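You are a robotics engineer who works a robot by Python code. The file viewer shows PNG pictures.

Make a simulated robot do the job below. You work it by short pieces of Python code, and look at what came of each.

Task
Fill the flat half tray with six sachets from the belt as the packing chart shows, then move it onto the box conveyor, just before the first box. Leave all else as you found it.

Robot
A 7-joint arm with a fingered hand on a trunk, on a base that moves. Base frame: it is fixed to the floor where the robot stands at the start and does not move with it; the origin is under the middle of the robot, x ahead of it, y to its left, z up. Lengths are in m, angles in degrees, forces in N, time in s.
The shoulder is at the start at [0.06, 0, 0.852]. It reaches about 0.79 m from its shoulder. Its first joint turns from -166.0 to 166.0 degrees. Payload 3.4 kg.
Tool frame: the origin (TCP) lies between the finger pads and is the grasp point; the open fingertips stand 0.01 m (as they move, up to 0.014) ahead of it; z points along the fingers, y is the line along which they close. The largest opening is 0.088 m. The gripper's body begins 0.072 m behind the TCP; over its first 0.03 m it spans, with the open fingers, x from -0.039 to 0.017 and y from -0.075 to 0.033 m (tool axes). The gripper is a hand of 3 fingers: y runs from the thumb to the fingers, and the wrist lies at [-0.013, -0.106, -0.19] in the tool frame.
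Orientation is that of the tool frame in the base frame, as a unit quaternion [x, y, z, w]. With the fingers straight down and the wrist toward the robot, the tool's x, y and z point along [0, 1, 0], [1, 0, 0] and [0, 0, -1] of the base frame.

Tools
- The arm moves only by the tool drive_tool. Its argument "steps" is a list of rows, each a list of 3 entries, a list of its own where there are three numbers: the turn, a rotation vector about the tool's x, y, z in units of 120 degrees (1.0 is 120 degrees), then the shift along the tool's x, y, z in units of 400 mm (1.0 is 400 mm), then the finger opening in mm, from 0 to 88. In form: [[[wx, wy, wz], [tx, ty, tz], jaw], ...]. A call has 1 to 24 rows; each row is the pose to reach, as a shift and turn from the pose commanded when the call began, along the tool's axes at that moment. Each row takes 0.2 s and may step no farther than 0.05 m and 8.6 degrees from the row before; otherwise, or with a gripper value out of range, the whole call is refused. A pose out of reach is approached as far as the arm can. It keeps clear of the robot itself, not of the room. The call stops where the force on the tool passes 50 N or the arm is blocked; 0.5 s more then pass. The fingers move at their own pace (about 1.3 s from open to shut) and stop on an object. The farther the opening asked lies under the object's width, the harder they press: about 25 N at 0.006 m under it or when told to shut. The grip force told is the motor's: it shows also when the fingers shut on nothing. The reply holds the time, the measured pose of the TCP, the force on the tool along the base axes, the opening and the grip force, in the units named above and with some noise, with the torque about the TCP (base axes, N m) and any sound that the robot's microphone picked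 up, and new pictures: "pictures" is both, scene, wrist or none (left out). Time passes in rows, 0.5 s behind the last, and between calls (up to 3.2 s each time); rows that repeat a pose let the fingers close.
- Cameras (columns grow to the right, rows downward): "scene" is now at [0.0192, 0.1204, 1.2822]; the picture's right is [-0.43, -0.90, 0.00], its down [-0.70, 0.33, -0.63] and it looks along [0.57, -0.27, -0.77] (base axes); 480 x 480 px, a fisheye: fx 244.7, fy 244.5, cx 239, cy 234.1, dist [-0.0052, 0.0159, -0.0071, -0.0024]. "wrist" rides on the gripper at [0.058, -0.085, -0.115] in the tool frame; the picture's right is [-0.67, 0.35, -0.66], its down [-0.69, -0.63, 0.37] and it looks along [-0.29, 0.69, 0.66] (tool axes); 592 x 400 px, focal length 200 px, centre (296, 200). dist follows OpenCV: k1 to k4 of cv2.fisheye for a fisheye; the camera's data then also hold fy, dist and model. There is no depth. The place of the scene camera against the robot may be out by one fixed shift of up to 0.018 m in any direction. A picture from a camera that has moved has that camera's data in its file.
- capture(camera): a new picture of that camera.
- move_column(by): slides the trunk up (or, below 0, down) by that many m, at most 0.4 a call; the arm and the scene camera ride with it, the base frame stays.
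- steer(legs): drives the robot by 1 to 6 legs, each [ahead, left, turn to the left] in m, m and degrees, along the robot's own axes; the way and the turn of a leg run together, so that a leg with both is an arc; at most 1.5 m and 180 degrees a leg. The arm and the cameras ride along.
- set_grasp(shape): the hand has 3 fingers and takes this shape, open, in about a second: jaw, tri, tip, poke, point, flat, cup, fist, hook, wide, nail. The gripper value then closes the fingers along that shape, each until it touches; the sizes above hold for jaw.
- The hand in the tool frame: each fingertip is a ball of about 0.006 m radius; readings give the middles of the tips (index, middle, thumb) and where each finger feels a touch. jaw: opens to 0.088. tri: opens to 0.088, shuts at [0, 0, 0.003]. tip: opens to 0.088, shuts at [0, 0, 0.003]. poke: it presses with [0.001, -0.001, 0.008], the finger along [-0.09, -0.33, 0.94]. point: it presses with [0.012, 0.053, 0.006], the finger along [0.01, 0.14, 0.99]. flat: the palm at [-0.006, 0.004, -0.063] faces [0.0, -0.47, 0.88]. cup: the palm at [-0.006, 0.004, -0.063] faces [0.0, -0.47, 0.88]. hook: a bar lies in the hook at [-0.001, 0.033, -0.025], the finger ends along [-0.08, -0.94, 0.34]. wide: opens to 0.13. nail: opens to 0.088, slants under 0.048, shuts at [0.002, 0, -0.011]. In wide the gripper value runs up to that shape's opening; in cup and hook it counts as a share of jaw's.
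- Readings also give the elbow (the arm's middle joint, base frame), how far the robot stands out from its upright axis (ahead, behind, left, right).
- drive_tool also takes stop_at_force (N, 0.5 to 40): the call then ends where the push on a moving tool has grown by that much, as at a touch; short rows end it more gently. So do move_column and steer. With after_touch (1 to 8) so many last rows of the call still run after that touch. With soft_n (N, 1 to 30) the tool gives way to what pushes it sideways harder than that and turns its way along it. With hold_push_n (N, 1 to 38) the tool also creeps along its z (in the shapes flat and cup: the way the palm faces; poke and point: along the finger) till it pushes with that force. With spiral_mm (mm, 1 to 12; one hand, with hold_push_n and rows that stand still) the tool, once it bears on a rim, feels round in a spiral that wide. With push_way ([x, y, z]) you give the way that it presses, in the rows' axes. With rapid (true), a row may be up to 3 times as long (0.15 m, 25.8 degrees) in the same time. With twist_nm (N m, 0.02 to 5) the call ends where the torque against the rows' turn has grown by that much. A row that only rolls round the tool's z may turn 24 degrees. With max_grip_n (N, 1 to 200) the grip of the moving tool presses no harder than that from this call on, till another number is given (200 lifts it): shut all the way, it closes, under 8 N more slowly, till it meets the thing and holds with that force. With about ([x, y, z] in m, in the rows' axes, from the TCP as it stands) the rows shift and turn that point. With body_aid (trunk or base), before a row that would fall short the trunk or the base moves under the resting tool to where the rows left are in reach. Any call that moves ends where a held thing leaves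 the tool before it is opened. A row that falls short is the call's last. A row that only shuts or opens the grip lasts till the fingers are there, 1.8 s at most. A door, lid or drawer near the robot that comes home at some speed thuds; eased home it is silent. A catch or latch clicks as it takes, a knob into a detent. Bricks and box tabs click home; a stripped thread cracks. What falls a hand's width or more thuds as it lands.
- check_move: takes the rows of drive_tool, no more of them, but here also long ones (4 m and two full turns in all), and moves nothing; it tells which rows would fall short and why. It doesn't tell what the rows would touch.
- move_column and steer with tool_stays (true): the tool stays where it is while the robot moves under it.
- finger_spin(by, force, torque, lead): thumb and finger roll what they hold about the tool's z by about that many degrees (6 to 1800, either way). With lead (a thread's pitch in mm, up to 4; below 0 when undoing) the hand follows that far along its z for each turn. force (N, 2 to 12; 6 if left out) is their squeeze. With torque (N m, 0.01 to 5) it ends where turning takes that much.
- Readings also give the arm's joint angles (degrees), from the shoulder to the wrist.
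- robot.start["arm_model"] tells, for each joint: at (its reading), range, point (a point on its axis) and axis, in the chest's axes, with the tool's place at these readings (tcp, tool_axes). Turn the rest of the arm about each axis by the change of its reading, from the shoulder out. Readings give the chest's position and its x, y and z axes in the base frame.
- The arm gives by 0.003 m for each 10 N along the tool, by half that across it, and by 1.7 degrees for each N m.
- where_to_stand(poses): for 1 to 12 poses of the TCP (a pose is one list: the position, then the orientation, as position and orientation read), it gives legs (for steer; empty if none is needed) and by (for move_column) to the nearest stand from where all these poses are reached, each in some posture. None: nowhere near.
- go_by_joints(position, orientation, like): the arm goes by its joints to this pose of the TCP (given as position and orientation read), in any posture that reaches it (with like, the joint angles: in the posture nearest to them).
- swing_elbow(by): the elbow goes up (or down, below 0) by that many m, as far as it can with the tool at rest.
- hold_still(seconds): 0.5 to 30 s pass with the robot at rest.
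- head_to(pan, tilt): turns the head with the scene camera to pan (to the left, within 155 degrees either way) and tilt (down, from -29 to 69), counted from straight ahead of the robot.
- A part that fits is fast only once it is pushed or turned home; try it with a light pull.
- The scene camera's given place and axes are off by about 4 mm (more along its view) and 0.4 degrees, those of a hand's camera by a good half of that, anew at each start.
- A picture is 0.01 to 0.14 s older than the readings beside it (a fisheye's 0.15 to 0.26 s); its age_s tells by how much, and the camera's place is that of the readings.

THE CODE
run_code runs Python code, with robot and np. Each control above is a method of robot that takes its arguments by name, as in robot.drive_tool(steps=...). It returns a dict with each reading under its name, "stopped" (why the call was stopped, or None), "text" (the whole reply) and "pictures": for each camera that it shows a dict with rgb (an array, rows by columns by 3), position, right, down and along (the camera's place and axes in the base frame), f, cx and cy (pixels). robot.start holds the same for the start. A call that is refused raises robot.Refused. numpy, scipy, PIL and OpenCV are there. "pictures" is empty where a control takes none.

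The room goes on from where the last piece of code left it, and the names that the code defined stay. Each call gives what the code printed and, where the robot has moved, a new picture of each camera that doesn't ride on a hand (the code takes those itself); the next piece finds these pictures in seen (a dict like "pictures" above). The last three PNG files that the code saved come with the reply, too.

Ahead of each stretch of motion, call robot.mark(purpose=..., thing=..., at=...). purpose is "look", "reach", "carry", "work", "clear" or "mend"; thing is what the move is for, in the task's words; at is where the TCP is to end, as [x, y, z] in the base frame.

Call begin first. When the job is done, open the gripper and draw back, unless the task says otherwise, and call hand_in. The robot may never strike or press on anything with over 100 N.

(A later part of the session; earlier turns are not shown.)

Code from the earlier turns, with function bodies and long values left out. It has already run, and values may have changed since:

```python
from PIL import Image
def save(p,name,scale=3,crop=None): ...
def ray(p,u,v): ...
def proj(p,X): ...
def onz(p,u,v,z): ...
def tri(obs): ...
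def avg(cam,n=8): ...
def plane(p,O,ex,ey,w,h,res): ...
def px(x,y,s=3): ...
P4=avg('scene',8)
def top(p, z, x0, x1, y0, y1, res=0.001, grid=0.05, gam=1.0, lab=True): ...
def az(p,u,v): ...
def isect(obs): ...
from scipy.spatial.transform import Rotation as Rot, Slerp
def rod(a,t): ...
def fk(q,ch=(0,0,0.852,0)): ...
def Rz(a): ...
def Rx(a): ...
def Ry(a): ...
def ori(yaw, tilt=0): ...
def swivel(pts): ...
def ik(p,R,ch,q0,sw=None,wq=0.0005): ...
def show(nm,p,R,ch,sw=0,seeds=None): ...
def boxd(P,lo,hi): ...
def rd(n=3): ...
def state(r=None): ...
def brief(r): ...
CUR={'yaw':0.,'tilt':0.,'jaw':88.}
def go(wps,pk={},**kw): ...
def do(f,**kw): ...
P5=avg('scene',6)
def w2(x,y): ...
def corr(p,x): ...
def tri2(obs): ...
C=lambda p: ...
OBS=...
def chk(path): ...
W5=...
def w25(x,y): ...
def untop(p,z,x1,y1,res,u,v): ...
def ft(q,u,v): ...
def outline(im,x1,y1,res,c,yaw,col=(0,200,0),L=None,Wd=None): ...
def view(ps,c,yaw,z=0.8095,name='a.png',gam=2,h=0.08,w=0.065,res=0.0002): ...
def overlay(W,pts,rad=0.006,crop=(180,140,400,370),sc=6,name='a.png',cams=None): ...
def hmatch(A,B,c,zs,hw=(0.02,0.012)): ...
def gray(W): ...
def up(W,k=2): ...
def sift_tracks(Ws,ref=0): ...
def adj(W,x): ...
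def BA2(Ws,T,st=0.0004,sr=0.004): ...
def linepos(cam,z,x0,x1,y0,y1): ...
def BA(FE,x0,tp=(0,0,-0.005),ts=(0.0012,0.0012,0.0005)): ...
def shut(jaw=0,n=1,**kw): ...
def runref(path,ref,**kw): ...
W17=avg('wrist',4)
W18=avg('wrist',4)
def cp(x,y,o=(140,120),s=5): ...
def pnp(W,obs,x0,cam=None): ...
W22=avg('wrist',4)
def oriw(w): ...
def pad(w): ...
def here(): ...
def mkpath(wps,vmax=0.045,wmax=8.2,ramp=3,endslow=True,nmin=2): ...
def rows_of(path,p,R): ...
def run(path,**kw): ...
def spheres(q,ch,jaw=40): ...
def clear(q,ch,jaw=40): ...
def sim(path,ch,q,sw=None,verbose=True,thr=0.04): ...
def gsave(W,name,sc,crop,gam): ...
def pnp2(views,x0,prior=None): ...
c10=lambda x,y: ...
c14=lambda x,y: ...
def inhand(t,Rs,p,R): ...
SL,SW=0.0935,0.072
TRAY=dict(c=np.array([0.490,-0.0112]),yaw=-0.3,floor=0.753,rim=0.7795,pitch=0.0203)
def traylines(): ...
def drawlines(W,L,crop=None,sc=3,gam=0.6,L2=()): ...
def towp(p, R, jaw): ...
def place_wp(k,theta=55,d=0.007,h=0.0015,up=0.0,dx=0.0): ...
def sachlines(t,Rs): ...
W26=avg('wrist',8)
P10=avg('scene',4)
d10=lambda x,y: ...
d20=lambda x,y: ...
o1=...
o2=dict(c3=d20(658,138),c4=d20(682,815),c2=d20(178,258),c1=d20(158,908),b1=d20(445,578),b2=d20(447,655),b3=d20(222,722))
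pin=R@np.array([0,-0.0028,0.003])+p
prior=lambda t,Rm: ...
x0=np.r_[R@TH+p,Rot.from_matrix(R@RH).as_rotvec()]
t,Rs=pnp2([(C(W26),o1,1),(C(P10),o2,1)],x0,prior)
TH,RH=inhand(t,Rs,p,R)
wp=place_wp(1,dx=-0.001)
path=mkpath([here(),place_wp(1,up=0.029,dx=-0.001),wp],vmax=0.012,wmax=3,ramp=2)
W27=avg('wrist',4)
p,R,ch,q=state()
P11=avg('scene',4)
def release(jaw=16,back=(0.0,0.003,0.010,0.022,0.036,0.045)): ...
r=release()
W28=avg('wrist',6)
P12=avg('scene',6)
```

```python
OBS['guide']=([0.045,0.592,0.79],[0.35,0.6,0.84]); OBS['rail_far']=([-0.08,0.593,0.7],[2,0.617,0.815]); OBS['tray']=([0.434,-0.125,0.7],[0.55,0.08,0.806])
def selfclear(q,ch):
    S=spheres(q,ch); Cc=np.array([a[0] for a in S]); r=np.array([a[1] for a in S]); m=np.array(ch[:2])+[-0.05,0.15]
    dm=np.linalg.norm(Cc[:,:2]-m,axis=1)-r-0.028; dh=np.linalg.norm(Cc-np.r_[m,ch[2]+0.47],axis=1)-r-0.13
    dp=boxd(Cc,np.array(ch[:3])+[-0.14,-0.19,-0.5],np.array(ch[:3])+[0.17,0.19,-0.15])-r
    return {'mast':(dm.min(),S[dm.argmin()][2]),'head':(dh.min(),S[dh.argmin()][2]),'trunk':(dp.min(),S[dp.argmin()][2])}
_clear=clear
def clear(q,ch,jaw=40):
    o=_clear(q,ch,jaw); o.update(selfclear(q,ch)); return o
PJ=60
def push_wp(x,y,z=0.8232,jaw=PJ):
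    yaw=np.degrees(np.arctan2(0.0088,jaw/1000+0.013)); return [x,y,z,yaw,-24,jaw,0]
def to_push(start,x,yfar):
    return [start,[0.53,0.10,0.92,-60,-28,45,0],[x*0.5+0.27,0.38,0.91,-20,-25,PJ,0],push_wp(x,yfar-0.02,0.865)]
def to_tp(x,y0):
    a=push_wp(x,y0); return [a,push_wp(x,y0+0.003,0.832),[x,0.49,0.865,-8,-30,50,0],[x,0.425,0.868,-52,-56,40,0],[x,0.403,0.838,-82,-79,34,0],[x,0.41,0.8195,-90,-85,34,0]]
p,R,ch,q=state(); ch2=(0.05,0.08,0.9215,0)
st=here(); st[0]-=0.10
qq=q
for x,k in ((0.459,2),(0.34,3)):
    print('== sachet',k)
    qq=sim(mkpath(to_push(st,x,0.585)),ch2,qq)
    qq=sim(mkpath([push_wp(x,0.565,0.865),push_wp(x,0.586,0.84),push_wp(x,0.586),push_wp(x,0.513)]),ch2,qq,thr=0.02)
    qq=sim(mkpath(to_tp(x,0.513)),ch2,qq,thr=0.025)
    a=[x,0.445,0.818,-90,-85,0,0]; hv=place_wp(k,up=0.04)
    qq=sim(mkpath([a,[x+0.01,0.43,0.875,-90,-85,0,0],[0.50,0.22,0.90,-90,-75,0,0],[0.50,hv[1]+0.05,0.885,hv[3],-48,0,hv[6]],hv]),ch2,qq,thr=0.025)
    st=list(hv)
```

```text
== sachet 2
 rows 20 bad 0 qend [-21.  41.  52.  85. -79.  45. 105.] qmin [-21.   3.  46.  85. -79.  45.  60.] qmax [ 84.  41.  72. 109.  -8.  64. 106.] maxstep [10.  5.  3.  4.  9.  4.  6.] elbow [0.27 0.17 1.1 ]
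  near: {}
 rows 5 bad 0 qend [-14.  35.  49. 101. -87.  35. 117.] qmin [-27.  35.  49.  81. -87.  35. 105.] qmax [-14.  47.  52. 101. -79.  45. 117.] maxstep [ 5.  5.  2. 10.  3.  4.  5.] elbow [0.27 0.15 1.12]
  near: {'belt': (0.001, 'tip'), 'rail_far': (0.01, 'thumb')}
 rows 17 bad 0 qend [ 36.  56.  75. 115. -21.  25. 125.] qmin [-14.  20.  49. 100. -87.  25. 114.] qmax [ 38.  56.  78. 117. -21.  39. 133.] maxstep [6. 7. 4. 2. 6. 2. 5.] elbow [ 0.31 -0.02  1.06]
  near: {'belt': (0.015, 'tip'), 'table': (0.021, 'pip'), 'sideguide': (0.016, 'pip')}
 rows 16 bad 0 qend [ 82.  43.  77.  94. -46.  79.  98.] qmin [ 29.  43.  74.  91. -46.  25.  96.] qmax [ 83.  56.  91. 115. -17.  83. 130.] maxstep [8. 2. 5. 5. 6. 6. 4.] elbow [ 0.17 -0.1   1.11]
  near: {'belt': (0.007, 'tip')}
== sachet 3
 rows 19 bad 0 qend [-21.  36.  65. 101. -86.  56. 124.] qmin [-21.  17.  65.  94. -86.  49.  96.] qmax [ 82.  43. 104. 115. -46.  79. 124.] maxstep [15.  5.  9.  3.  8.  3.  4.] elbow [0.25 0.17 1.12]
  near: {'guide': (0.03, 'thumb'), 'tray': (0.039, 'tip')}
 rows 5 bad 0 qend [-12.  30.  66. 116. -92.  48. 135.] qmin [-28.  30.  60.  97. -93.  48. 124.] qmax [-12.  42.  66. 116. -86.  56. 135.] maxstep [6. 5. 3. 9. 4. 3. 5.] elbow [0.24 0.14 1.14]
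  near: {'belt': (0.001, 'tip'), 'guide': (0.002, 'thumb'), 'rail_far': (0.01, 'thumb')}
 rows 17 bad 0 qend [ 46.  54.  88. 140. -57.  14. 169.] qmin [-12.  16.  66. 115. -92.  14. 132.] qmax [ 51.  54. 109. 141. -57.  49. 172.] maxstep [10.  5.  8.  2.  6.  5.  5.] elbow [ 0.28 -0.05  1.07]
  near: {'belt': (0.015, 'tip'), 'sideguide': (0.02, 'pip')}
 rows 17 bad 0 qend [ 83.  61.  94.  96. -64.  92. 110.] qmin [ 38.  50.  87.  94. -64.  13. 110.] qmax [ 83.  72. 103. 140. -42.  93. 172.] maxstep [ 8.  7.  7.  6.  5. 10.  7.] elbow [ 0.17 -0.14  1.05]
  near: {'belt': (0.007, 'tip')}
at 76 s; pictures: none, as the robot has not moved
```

```python
def posture(w,ch,sw=0,seed=None):
    azm=-np.degrees(np.arctan2(w[1]-ch[1],w[0]-0.1-ch[0]-0.06))
    q_,e,ea,pts=ik(np.array(w[:3]),oriw(pad(w)),ch,np.array(seed if seed is not None else [azm,30,0,85,-50,45,100.]),sw,0.0001)
    assert e<0.002 and ea<0.5,(e,ea); return q_
def simj(q0,q1,ch,jaw=20,thr=0.04,n=25):
    worst={}; P=[]
    for t in np.linspace(0,1,n):
        qq=q0+(q1-q0)*t; P.append(fk(qq,ch)[0])
        for k,v in clear(qq,ch,jaw).items():
            if k not in worst or v[0]<worst[k][0]: worst[k]=v
    print(' joints',np.round(q0),'->',np.round(q1),'near',{k:(round(float(v[0]),3),v[1]) for k,v in worst.items() if v[0]<thr}); print('  tcp',np.round(P[::4],2).tolist())
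def carry_path(a,hv): 
    return [a,[a[0]+0.01,a[1]-0.015,0.872,-90,a[4],0,a[6]],[0.5*a[0]+0.27,0.22,0.895,-90,-80,0,0],[0.497,hv[1]+0.055,0.885,hv[3],-52,0,hv[6]],hv]
for sw in (0,-12):
  qq=q
  for x,k in ((0.459,2),(0.34,3),(0.33,4)):
    print('== sachet',k,'sw',sw)
    w=push_wp(x,0.555,0.875); q1=posture(w,ch2,sw); simj(qq,q1,ch2); qq=q1
    qq=sim(mkpath([w,push_wp(x,0.586,0.84),push_wp(x,0.586),push_wp(x,0.513)]),ch2,qq,thr=0.02)
    qq=sim(mkpath(to_tp(x,0.513)),ch2,qq,thr=0.025)
    a=[x,0.445,0.818,-90,-85,0,0]; hv=place_wp(k,up=0.04)
    qq=sim(mkpath(carry_path(a,hv)),ch2,qq,thr=0.025)
```

```text
== sachet 2 sw 0
 joints [ 84.   7.  46. 109.  -9.  64.  60.] -> [-57.  28.  -0.  87. -38.  28.  86.] near {}
  tcp [[0.39, -0.14, 0.87], [0.47, -0.08, 0.86], [0.54, 0.01, 0.86], [0.59, 0.12, 0.86], [0.6, 0.26, 0.86], [0.55, 0.41, 0.87], [0.46, 0.56, 0.87]]
 rows 6 bad 0 qend [-62.  26. -10. 101. -46.  15.  97.] qmin [-62.  26. -10.  81. -46.  15.  86.] qmax [-57.  37.  -0. 101. -38.  28.  97.] maxstep [ 2.  6.  3. 10.  3.  5.  5.] elbow [0.18 0.2  1.14]
  near: {'belt': (0.001, 'tip'), 'rail_far': (0.003, 'tip')}
 rows 17 bad 0 qend [-18.  23.   7. 115.  69.  44.  60.] qmin [-62.   9. -10. 100. -46.  15.  60.] qmax [-18.  26.   7. 117.  69.  44. 107.] maxstep [ 5.  4.  3.  2. 12.  4.  8.] elbow [0.24 0.12 1.15]
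  near: {'belt': (0.015, 'tip'), 'table': (0.021, 'pip'), 'sideguide': (0.016, 'pip')}
 rows 17 bad 0 qend [  4.  20. -28.  94.   7.  67.  62.] qmin [-22.  14. -28.  90.   7.  42.  57.] qmax [  9.  24.   8. 115.  69.  80.  73.] maxstep [4. 3. 3. 5. 6. 6. 6.] elbow [0.23 0.06 1.16]
  near: {'belt': (0.007, 'tip')}
== sachet 3 sw 0
 joints [  4.  20. -28.  94.   7.  67.  62.] -> [-72.  17.  -0. 103. -53.  34. 111.] near {'guide': (0.04, 'tip'), 'tray': (0.024, 'tip')}
  tcp [[0.49, -0.09, 0.85], [0.53, -0.01, 0.85], [0.56, 0.09, 0.84], [0.56, 0.21, 0.85], [0.53, 0.33, 0.85], [0.46, 0.45, 0.86], [0.34, 0.56, 0.88]]
 rows 6 bad 0 qend [-76.  15.  -7. 116. -68.  25. 129.] qmin [-76.  15.  -7.  97. -68.  25. 111.] qmax [-72.  27.  -0. 116. -53.  34. 129.] maxstep [2. 6. 2. 9. 5. 3. 7.] elbow [0.14 0.18 1.16]
  near: {'belt': (0.001, 'tip'), 'guide': (0.006, 'thumb'), 'rail_far': (0.003, 'tip')}
 rows 17 bad 0 qend [-136.  -33.  -97.  140.   43.   11.   78.] qmin [-136.  -33.  -97.  115.  -68.   11.   78.] qmax [-71.  15.  -5. 141.  44.  32. 139.] maxstep [18.  8. 21.  2. 18.  3. 15.] elbow [0.24 0.   1.14]
  near: {'belt': (0.015, 'tip'), 'sideguide': (0.02, 'pip')}
 rows 17 bad 0 qend [-110.  -26. -123.   96.  -27.   70.   88.] qmin [-146.  -33. -123.   93.  -27.   11.   78.] qmax [-94. -22. -79. 140.  45.  75.  90.] maxstep [16.  6. 10.  6.  7.  8.  5.] elbow [ 0.18 -0.03  1.15]
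  near: {'belt': (0.007, 'tip')}
== sachet 4 sw 0
 joints [-110.  -26. -123.   96.  -27.   70.   88.] -> [-73.  16.  -0. 103. -54.  34. 113.] near {'guide': (0.039, 'tip'), 'tray': (0.03, 'tip')}
  tcp [[0.49, -0.07, 0.85], [0.54, 0.0, 0.93], [0.56, 0.11, 0.99], [0.56, 0.23, 1.01], [0.51, 0.36, 1.0], [0.44, 0.47, 0.94], [0.33, 0.56, 0.88]]
 rows 6 bad 0 qend [-77.  14.  -7. 117. -69.  26. 130.] qmin [-77.  14.  -7.  98. -69.  26. 113.] qmax [-73.  26.  -0. 117. -54.  35. 130.] maxstep [2. 6. 2. 9. 5. 3. 7.] elbow [0.14 0.17 1.17]
  near: {'belt': (0.001, 'tip'), 'guide': (0.006, 'thumb'), 'rail_far': (0.003, 'tip')}
 rows 17 bad 0 qend [-134.  -37.  -94.  142.   24.    8.   97.] qmin [-134.  -37.  -94.  116.  -69.    8.   97.] qmax [-73.  14.  -5. 142.  25.  34. 142.] maxstep [18.  8. 21.  2. 14.  3. 12.] elbow [ 0.25 -0.01  1.13]
  near: {'belt': (0.015, 'tip')}
 rows 16 bad 0 qend [-106.  -28. -115.   99.  -31.   71.   94.] qmin [-143.  -37. -115.   96.  -31.    8.   90.] qmax [-92. -28. -77. 142.  27.  75. 104.] maxstep [15.  4.  9.  6.  6.  8.  4.] elbow [ 0.18 -0.04  1.14]
  near: {'belt': (0.008, 'tip')}
== sachet 2 sw -12
 joints [ 84.   7.  46. 109.  -9.  64.  60.] -> [-75.  30. -24.  87. -15.  24.  71.] near {'belt': (0.035, 'tip'), 'tray': (0.028, 'tip')}
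  tcp [[0.39, -0.14, 0.87], [0.47, -0.08, 0.86], [0.54, 0.01, 0.85], [0.58, 0.13, 0.85], [0.59, 0.27, 0.85], [0.55, 0.41, 0.85], [0.46, 0.56, 0.87]]
 rows 6 bad 0 qend [-77.  28. -29. 101. -17.  12.  74.] qmin [-77.  28. -29.  81. -17.  12.  71.] qmax [-75.  39. -24. 101. -14.  24.  75.] maxstep [ 1.  6.  2. 10.  1.  5.  2.] elbow [0.16 0.22 1.14]
  near: {'belt': (0.001, 'tip'), 'rail_far': (0.003, 'tip')}
 rows 17 bad 0 qend [-42.  24. -21. 115.  78.  52.  57.] qmin [-82.  10. -35. 100. -17.  12.  57.] qmax [-42.  28. -21. 117.  78.  52.  94.] maxstep [ 5.  4.  3.  2. 11.  6.  7.] elbow [0.22 0.16 1.15]
  near: {'belt': (0.015, 'tip'), 'table': (0.021, 'pip'), 'sideguide': (0.016, 'pip')}
 rows 17 bad 0 qend [-17.  28. -56.  94.  22.  69.  52.] qmin [-46.  16. -56.  90.  22.  50.  49.] qmax [-11.  28. -19. 115.  78.  85.  70.] maxstep [4. 3. 3. 5. 5. 6. 6.] elbow [0.25 0.09 1.14]
  near: {'belt': (0.007, 'tip')}
== sachet 3 sw -12
 joints [-17.  28. -56.  94.  22.  69.  52.] -> [-102.   20.  -36.  103.  -34.   28.   99.] near {'postbox': (0.039, 'fore'), 'guide': (0.04, 'tip'), 'tray': (0.024, 'tip'), 'mast': (0.008, 'elbow')}
  tcp [[0.49, -0.09, 0.85], [0.53, -0.01, 0.85], [0.56, 0.09, 0.84], [0.56, 0.2, 0.85], [0.53, 0.33, 0.85], [0.46, 0.45, 0.86], [0.34, 0.56, 0.87]]
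 rows 6 bad 0 qend [-113.   21.  -49.  116.  -43.   16.  111.] qmin [-113.   20.  -49.   97.  -43.   16.   99.] qmax [-99.  31. -33. 116. -31.  28. 111.] maxstep [5. 5. 6. 9. 5. 4. 4.] elbow [0.09 0.2  1.16]
  near: {'belt': (0.001, 'tip'), 'guide': (0.006, 'thumb'), 'rail_far': (0.003, 'tip'), 'mast': (-0.009, 'elbow')}
 rows 17 bad 0 qend [-134.  -46.  -94.  140.  -28.   10.  144.] qmin [-134.  -46.  -94.  115.  -43.   10.  108.] qmax [-112.   21.  -48.  141.  -28.   31.  150.] maxstep [4. 7. 8. 2. 3. 4. 7.] elbow [ 0.27 -0.03  1.1 ]
  near: {'belt': (0.015, 'tip'), 'sideguide': (0.02, 'pip'), 'mast': (-0.001, 'elbow')}
 rows 17 bad 0 qend [-97. -50. -94.  96. -54.  84. 105.] qmin [-143.  -65.  -95.   93.  -54.    9.  104.] qmax [-95. -43. -77. 140. -25.  87. 148.] maxstep [10.  5.  8.  6.  5.  8.  5.] elbow [ 0.17 -0.12  1.09]
  near: {'belt': (0.007, 'tip')}
== sachet 4 sw -12
 joints [-97. -50. -94.  96. -54.  84. 105.] -> [-104.   20.  -37.  103.  -35.   28.  101.] near {'postbox': (0.035, 'fore'), 'guide': (0.039, 'tip'), 'tray': (0.03, 'tip'), 'mast': (0.005, 'elbow')}
  tcp [[0.49, -0.07, 0.85], [0.54, 0.0, 0.94], [0.56, 0.11, 1.0], [0.54, 0.24, 1.03], [0.5, 0.37, 1.01], [0.42, 0.48, 0.96], [0.33, 0.56, 0.87]]
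 rows 6 bad 0 qend [-116.   21.  -50.  117.  -44.   17.  114.] qmin [-116.   20.  -50.   98.  -44.   17.  101.] qmax [-102.   31.  -34.  117.  -32.   28.  114.] maxstep [6. 5. 6. 9. 5. 4. 4.] elbow [0.09 0.19 1.16]
  near: {'belt': (0.001, 'tip'), 'guide': (0.006, 'thumb'), 'rail_far': (0.003, 'tip'), 'mast': (-0.013, 'elbow')}
 rows 17 bad 0 qend [-134.  -46.  -92.  142.  -33.    9.  150.] qmin [-134.  -46.  -92.  116.  -46.    9.  111.] qmax [-115.   21.  -49.  142.  -33.   33.  156.] maxstep [4. 6. 8. 2. 3. 4. 7.] elbow [ 0.26 -0.03  1.1 ]
  near: {'belt': (0.015, 'tip'), 'mast': (-0.002, 'elbow')}
 rows 16 bad 0 qend [-98. -52. -91.  99. -56.  86. 110.] qmin [-142.  -68.  -93.   96.  -56.    8.  108.] qmax [-96. -42. -76. 142. -30.  87. 154.] maxstep [10.  6.  8.  6.  5.  9.  6.] elbow [ 0.17 -0.12  1.08]
  near: {'belt': (0.008, 'tip')}
at 76 s; pictures: none, as the robot has not moved
```

```python
ch2=(-0.04,0.08,0.9215,0)
for sw in (0,):
  qq=q
  for x,k in ((0.459,2),(0.34,3)):
    print('== sachet',k,'sw',sw)
    w=push_wp(x,0.55,0.885); q1=posture(w,ch2,sw); simj(qq,q1,ch2); qq=q1
    qq=sim(mkpath([w,push_wp(x,0.586,0.84),push_wp(x,0.586),push_wp(x,0.513)]),ch2,qq,thr=0.03)
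    qq=sim(mkpath(to_tp(x,0.513)),ch2,qq,thr=0.03)
    a=[x,0.445,0.818,-90,-85,0,0]; hv=place_wp(k,up=0.04)
    qq=sim(mkpath(carry_path(a,hv)),ch2,qq,thr=0.03)
    qq=sim(mkpath([hv,place_wp(k),place_wp(k,up=0.05)]),ch2,qq,thr=0.02)
# sachet poses on the belt from the scene and hand pictures so far
view([W5,W22,P12],(0.458,0.537),-2,z=0.8153,name='a.png',gam=2.5)
view([P4,P5,P12],(0.340,0.535),2,z=0.8153,name='b.png',gam=2.5)
```

```text
== sachet 2 sw 0
 joints [ 84.   7.  46. 109.  -9.  64.  60.] -> [-48.  39.  -0.  67. -21.  31.  63.] near {}
  tcp [[0.3, -0.14, 0.87], [0.39, -0.09, 0.87], [0.47, -0.01, 0.88], [0.53, 0.1, 0.88], [0.56, 0.24, 0.88], [0.53, 0.39, 0.88], [0.46, 0.55, 0.88]]
 rows 6 bad 0 qend [-47.  37.  -3.  82. -23.  17.  66.] qmin [-52.  37.  -4.  59. -23.  17.  63.] qmax [-47.  50.  -0.  82. -21.  32.  68.] maxstep [ 2.  7.  2. 12.  1.  6.  3.] elbow [0.15 0.21 1.11]
  near: {'belt': (0.001, 'tip'), 'rail_far': (0.005, 'tip')}
 rows 17 bad 0 qend [-8. 39. 16. 91. 52. 47. 74.] qmin [-48.  24.  -7.  81. -23.  17.  65.] qmax [-8. 39. 16. 94. 52. 47. 87.] maxstep [5. 4. 3. 2. 7. 3. 5.] elbow [0.21 0.11 1.1 ]
  near: {'belt': (0.015, 'tip'), 'table': (0.021, 'pip'), 'sideguide': (0.016, 'pip')}
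 rows 17 bad 0 qend [ 13.  39. -16.  65.   7.  77.  68.] qmin [-12.  32. -16.  61.   7.  47.  66.] qmax [18. 40. 16. 91. 52. 87. 83.] maxstep [5. 3. 3. 5. 5. 5. 6.] elbow [0.2  0.03 1.1 ]
  near: {'belt': (0.007, 'tip')}
 rows 4 bad 0 qend [ 13.  38. -16.  64.   7.  78.  68.] qmin [ 13.  38. -16.  64.   7.  71.  68.] qmax [ 13.  40. -16.  69.   7.  78.  68.] maxstep [0. 1. 0. 3. 0. 5. 0.] elbow [0.2  0.03 1.11]
  near: {'tray': (-0.002, 'tip')}
== sachet 3 sw 0
 joints [ 13.  38. -16.  64.   7.  78.  68.] -> [-60.  23.  -0.  92. -41.  29.  91.] near {'postbox': (0.038, 'fore'), 'tray': (0.036, 'tip')}
  tcp [[0.49, -0.09, 0.86], [0.53, -0.01, 0.86], [0.55, 0.1, 0.86], [0.55, 0.21, 0.86], [0.51, 0.33, 0.87], [0.45, 0.45, 0.88], [0.34, 0.55, 0.88]]
 rows 6 bad 0 qend [-67.  23. -12. 106. -54.  16. 107.] qmin [-67.  23. -12.  86. -54.  16.  91.] qmax [-60.  34.  -0. 106. -41.  29. 107.] maxstep [ 3.  6.  3. 10.  3.  5.  6.] elbow [0.08 0.2  1.15]
  near: {'belt': (0.001, 'tip'), 'guide': (0.002, 'thumb'), 'rail_far': (0.005, 'tip')}
 rows 17 bad 0 qend [-29.  19.  -4. 121.  76.  45.  56.] qmin [-67.   5. -12. 104. -54.  16.  56.] qmax [-29.  23.  -4. 123.  76.  45. 115.] maxstep [ 4.  4.  3.  2. 14.  5. 10.] elbow [0.12 0.13 1.16]
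  near: {'belt': (0.015, 'tip'), 'sideguide': (0.02, 'pip')}
 rows 17 bad 0 qend [ -3.  41. -39.  68.  22.  78.  63.] qmin [-33.  14. -39.  64.  22.  42.  56.] qmax [  2.  41.  -2. 121.  76.  88.  71.] maxstep [4. 4. 3. 7. 5. 6. 6.] elbow [0.21 0.07 1.1 ]
  near: {'belt': (0.007, 'tip')}
 rows 4 bad 0 qend [ -3.  41. -39.  67.  21.  79.  63.] qmin [ -4.  41. -39.  67.  21.  72.  62.] qmax [ -3.  43. -38.  72.  23.  79.  63.] maxstep [0. 2. 1. 3. 1. 5. 1.] elbow [0.21 0.07 1.1 ]
  near: {'tray': (-0.002, 'tip')}
at 76 s; pictures: a.png, b.png
```

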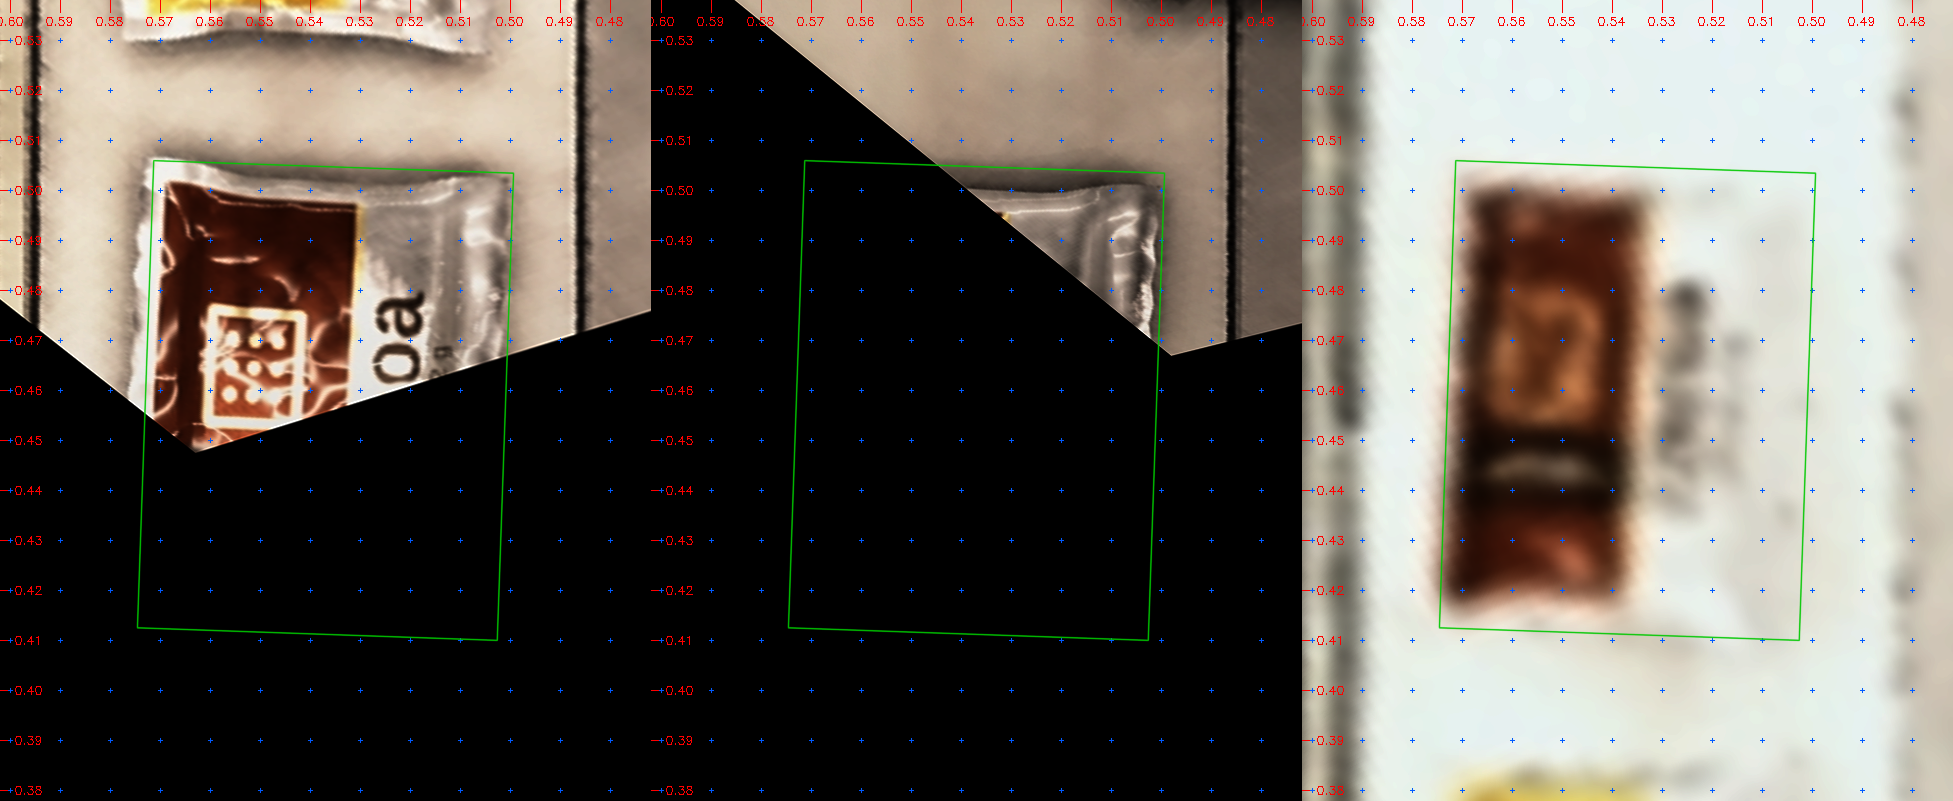

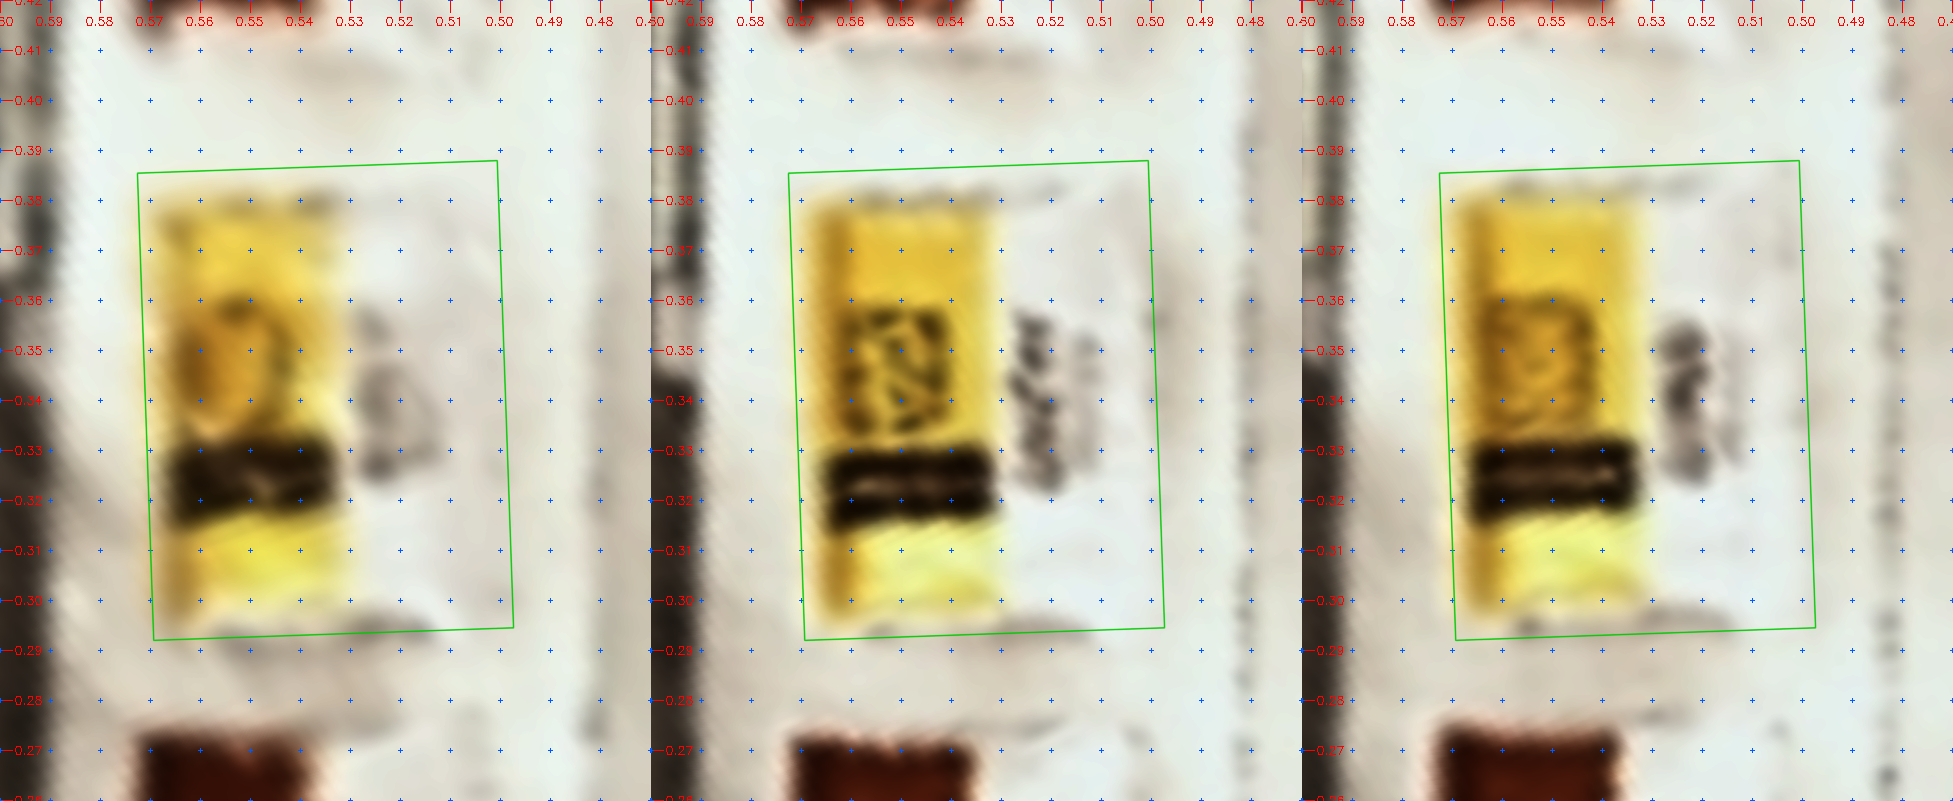

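```python
def quat(Rm): return [float(a) for a in Rot.from_matrix(Rm).as_quat()]
def byjoints(w,q1):
    r=do(robot.go_by_joints,position=[float(a) for a in w[:3]],orientation=quat(oriw(pad(w))),like=[float(a) for a in q1])
    w=pad(w); CUR.update(yaw=w[3],tilt=w[4],psi=w[6]); return r
print('ref dark line',[round(linepos(C(W),0.8105,a,b,0.474,0.496),4) for W,a,b in ((W5,0.50,0.60),(W17,0.52,0.535),(W18,0.515,0.535),(W22,0.48,0.535))])
robot.mark(purpose='reach',thing='cocoa sachet on the belt',at=[0.458,0.588,0.823])
do(robot.steer,legs=[[-0.19,0,0]])
p,R,ch,q=state()
w=push_wp(0.458,0.55,0.885); q1=posture(w,ch,0); simj(q,q1,ch)
r=byjoints(w,q1)
W30=avg('wrist',6)
print('dark line',linepos(C(W30),0.8105,0.42,0.52,0.474,0.496))
view([W30],(0.458,0.5395),-3,z=0.8153,name='a.png',h=0.095); save(W30,'b.png',2)
```

```text
ref dark line [np.float64(0.4839), np.float64(0.4844), np.float64(0.4842), np.float64(0.4843)]
t 77.5 pos [0.3037, -0.1394, 0.8658] q [0.957, -0.046, 0.013, -0.286] F [0.3, -0.4, 0.0] w 0.0162 gf 0.0 stopped None
   joints [84.5, 6.8, 45.8, 109.3, -8.9, 64.3, 59.9] elbow [0.0588, 0.0272, 1.1772] chest [-0.0347, 0.0815, 0.9222] base [-0.0341, 0.078, -0.3]
 joints [ 84.   7.  46. 109.  -9.  64.  60.] -> [-49.  38.  -0.  69. -22.  30.  64.] near {}
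  tcp [[0.3, -0.14, 0.87], [0.4, -0.09, 0.87], [0.48, -0.01, 0.88], [0.53, 0.1, 0.88], [0.56, 0.24, 0.88], [0.53, 0.39, 0.88], [0.46, 0.55, 0.88]]
t 82.5 pos [0.4585, 0.5499, 0.8844] q [0.651, 0.731, 0.155, -0.136] F [-0.6, -0.4, -0.2] w 0.0161 gf 0.1 stopped None
   joints [-48.0, 38.0, 0.8, 68.7, -22.6, 30.9, 64.7] elbow [0.1522, 0.2185, 1.1064] chest [-0.0344, 0.0803, 0.9208] base [-0.034, 0.078, -0.3]
dark line 0.4868
at 82 s; pictures: scene, a.png, b.png
```

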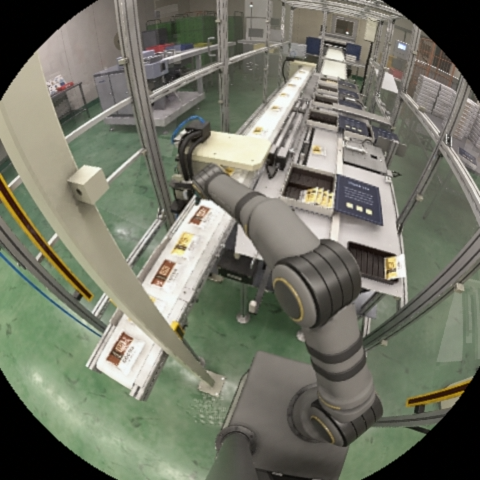

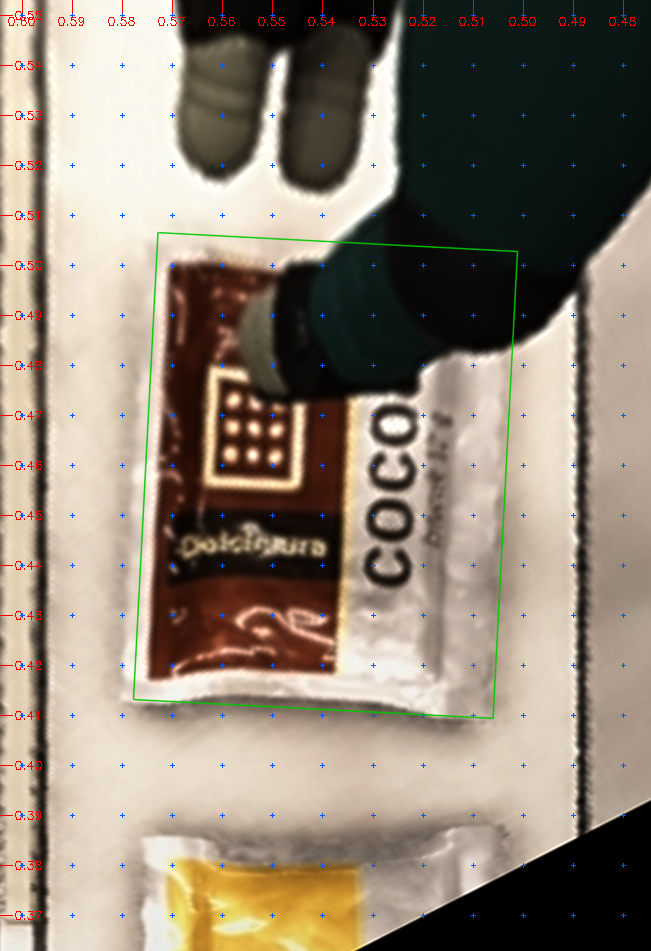

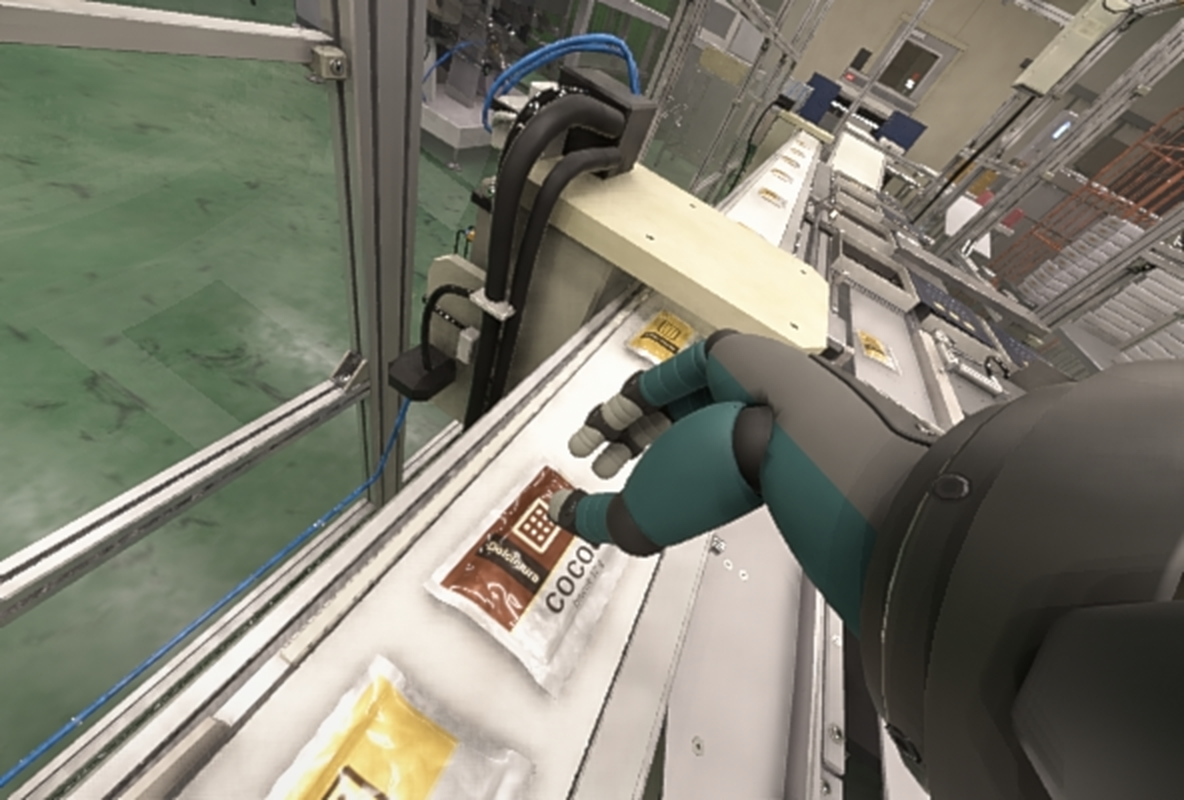

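```python
def push_path(x,y0,y1,ramp=2):
    h=here()
    a=mkpath([h,push_wp(x,y0-0.006,0.853),push_wp(x,y0,0.835),push_wp(x,y0,0.8232)],vmax=0.02,ramp=ramp)
    b=mkpath([push_wp(x,y0),push_wp(x,y1)],vmax=0.011,ramp=2)
    return np.vstack([a,b])
robot.mark(purpose='work',thing='cocoa sachet, pushed to the belt edge',at=[0.458,0.5155,0.823])
path=push_path(0.458,0.590,0.520); p,R,ch,q=state(); sim(path,ch,q,thr=0.02)
r=run(path); p,R,ch,q=state(); print(np.array(r['fingertips'])@R.T+p)
W31=avg('wrist',6)
print('dark line',linepos(C(W31),0.8105,0.39,0.405,0.474,0.496))
view([W31],(0.458,0.473),0,z=0.8175,name='a.png',h=0.095)
```

```text
rows 13 bad 0 qend [-49.  37.  -3.  82. -26.  18.  69.] qmin [-53.  37.  -3.  59. -26.  18.  65.] qmax [-48.  50.   1.  82. -23.  31.  71.] maxstep [2. 4. 1. 4. 1. 2. 2.] elbow [0.15 0.22 1.11]
  near: {'belt': (0.001, 'tip'), 'rail_far': (0.0, 'thumb')}
t 85.7 pos [0.4579, 0.5191, 0.8231] q [0.647, 0.734, 0.155, -0.14] F [0.6, 0.5, -0.3] w 0.0594 gf 0.2 stopped None
   joints [-47.9, 37.2, -2.7, 82.0, -24.2, 17.6, 67.6] elbow [0.1519, 0.2132, 1.1076] chest [-0.0344, 0.0803, 0.9208] base [-0.034, 0.078, -0.3]
   >> joints allow a turn about the tool's z of: [60.0, -110.0]
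[[0.4916 0.5289 0.823 ]
 [0.4937 0.5161 0.8187]
 [0.4228 0.5157 0.8187]]
dark line 0.4853
at 86 s; pictures: scene, a.png
```

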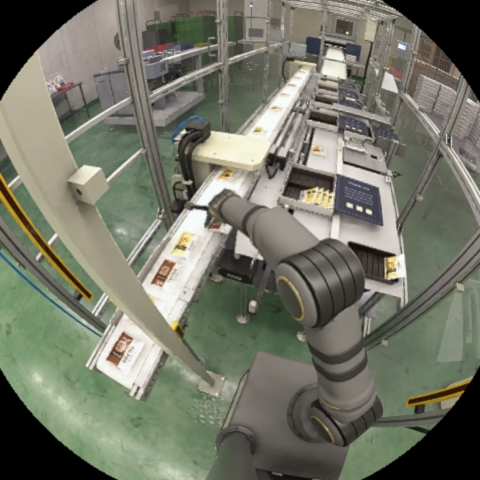

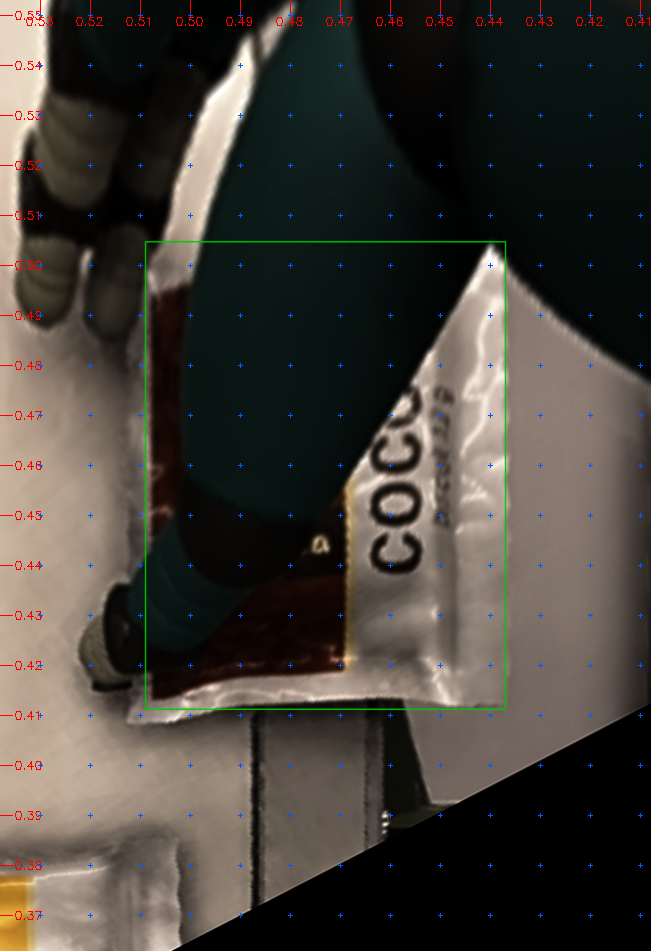

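```python
import inspect
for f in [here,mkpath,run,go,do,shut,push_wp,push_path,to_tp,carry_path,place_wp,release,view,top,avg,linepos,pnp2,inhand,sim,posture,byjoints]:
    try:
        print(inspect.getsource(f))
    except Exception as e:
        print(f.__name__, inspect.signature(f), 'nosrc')
print(CUR, here())
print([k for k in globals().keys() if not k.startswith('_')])
```

```text
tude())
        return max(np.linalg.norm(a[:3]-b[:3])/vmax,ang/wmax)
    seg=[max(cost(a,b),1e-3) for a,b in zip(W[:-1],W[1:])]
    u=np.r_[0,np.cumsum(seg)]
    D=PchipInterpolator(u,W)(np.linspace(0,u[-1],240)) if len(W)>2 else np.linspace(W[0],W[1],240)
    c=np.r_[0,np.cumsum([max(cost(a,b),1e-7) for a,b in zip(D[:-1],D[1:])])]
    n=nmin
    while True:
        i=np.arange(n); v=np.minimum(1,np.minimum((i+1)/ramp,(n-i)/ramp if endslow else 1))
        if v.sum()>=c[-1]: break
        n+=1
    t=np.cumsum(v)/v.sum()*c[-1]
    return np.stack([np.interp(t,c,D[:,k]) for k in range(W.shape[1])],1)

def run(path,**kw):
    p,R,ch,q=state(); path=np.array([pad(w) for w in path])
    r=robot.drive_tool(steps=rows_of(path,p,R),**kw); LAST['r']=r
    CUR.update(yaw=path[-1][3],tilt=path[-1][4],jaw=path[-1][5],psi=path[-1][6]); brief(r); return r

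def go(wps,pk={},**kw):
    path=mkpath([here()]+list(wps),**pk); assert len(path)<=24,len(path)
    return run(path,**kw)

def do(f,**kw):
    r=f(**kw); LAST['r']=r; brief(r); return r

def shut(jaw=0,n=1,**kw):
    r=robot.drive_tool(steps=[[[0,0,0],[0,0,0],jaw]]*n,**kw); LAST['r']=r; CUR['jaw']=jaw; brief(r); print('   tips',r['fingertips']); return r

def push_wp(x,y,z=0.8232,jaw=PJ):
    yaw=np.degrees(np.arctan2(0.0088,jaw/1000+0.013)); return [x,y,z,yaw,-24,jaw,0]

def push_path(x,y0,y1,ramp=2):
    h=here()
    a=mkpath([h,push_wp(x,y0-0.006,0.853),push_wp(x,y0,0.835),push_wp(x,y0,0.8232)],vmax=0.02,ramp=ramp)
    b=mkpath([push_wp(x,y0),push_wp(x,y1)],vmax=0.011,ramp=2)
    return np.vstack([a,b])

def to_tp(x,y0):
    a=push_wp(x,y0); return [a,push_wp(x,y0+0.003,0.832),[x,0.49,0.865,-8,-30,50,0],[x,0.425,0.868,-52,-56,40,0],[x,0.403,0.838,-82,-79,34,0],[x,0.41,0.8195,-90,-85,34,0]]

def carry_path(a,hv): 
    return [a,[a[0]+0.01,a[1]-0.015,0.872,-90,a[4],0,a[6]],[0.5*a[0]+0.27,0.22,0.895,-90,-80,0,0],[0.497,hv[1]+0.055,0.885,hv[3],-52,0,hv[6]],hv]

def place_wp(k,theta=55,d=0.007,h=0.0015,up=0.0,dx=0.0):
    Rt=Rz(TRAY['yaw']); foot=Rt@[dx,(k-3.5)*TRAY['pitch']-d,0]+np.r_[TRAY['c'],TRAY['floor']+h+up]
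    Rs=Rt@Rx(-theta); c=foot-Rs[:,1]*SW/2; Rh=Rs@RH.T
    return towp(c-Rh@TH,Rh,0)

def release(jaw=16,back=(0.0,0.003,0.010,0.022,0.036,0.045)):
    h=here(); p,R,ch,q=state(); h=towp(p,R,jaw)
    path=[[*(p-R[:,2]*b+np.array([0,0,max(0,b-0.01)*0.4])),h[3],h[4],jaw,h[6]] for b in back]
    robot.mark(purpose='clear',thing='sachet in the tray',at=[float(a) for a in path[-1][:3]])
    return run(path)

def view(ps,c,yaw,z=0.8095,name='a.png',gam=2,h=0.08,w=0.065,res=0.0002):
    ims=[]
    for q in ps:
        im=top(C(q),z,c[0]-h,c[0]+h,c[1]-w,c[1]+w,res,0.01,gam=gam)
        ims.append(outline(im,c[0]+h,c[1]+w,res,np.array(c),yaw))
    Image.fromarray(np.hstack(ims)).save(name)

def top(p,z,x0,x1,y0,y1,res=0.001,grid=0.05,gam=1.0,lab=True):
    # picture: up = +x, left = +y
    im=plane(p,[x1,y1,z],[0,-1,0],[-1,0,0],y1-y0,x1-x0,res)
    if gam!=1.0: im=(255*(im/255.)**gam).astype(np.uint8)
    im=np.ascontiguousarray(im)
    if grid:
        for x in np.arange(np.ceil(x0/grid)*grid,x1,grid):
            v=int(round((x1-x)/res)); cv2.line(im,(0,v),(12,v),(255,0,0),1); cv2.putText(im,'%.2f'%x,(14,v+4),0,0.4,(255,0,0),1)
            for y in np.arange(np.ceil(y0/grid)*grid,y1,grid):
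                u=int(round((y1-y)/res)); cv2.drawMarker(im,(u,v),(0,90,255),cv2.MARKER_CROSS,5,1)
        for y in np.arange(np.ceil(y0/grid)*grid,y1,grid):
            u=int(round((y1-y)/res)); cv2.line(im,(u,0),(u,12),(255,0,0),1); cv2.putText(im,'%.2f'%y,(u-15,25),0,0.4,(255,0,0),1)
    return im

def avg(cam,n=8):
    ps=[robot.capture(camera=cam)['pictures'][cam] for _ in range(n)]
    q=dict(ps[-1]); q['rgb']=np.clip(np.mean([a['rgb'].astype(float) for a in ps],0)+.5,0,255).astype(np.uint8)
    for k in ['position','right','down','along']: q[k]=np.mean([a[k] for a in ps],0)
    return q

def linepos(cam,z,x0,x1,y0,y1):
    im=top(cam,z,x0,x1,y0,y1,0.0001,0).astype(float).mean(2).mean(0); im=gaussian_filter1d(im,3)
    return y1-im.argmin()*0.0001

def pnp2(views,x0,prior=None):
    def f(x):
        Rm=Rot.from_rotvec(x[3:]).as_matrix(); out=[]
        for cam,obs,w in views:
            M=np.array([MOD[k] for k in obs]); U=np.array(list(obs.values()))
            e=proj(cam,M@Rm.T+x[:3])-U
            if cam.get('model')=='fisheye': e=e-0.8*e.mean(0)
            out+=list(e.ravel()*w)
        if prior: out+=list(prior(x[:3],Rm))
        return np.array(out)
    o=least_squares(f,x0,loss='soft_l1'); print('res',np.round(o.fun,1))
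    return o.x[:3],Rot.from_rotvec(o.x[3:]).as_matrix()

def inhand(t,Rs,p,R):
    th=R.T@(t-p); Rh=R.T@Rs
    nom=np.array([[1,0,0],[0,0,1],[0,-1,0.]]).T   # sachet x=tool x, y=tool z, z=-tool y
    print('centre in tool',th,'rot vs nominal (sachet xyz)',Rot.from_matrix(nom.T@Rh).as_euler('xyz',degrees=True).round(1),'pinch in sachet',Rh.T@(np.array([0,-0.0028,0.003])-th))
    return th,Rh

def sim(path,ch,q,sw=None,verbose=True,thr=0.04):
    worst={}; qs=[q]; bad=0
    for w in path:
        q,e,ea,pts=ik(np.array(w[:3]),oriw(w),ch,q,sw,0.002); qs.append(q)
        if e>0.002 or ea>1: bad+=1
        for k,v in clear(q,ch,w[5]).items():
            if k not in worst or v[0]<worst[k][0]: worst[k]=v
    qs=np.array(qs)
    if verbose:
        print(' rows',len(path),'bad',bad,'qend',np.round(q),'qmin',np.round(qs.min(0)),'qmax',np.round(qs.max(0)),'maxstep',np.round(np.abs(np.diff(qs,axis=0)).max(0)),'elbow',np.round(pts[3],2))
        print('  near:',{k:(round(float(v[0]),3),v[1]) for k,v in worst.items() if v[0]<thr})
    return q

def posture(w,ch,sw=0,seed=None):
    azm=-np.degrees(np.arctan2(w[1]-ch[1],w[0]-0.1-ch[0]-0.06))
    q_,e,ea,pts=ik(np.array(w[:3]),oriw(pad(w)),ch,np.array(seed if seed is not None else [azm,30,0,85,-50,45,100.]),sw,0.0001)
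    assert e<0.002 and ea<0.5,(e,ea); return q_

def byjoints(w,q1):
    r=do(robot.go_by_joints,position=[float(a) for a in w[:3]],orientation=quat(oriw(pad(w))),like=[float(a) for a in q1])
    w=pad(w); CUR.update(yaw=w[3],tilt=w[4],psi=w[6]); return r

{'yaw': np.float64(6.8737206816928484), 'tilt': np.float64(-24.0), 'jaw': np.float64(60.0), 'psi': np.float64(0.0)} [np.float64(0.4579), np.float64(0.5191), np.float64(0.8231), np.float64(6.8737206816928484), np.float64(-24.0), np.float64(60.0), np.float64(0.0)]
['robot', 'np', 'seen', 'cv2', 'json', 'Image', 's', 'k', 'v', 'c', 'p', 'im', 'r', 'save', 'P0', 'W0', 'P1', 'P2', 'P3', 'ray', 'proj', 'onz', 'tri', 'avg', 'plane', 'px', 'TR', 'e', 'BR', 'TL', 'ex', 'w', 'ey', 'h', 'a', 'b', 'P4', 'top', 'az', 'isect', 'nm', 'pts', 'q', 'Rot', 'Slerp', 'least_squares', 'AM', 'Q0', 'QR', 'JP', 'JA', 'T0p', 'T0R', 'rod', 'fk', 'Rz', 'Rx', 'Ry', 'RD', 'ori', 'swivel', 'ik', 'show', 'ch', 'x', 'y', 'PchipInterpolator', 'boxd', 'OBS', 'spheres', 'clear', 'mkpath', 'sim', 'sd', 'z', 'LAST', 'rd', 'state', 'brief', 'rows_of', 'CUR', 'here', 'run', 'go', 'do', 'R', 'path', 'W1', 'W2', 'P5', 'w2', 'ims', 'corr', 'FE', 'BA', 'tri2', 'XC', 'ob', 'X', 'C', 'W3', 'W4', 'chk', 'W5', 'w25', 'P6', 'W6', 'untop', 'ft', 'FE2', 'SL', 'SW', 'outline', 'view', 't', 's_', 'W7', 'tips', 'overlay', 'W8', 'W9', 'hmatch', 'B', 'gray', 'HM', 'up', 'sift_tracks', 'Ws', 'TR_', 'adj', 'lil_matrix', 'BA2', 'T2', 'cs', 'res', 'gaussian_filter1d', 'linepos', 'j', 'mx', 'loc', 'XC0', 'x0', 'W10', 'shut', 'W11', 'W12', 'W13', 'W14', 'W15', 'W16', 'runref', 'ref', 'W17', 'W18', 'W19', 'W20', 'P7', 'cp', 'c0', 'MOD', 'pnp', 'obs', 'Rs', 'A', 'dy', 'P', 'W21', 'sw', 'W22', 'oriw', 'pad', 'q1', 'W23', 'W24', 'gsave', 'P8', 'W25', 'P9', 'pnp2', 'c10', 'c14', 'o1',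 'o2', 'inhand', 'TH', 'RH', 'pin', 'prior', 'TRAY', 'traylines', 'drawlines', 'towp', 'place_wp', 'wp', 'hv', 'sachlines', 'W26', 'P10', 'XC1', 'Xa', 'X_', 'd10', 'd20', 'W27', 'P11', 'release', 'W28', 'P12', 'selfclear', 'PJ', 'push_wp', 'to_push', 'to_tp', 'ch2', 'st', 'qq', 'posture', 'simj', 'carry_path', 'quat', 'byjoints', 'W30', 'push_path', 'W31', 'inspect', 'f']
at 86 s; pictures: none, as the robot has not moved
```

```python
robot.mark(purpose='work',thing='cocoa sachet',at=[0.458,0.514,0.823])
r=run(mkpath([here(),push_wp(0.458,0.5140)],vmax=0.004,ramp=1,nmin=2) if 'nmin' in inspect.signature(mkpath).parameters else mkpath([here(),push_wp(0.458,0.5140)],vmax=0.004,ramp=1))
W32=avg('wrist',6)
view([W32],(0.457,0.468),0.5,z=0.8175)
save(W32,'b.png') if False else Image.fromarray(W32['rgb']).resize((1184,800),Image.BICUBIC).save('b.png')
```

```text
t 86.8 pos [0.4578, 0.5139, 0.8238] q [0.649, 0.731, 0.159, -0.139] F [0.4, -0.4, 0.1] w 0.0586 gf 0.5 stopped None
   joints [-48.9, 36.2, -4.3, 83.8, -24.8, 16.5, 68.8] elbow [0.1479, 0.2125, 1.1096] chest [-0.0344, 0.0803, 0.9208] base [-0.034, 0.078, -0.3]
   >> joints allow a turn about the tool's z of: [60.0, -110.0]
at 87 s; pictures: scene, a.png, b.png
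```

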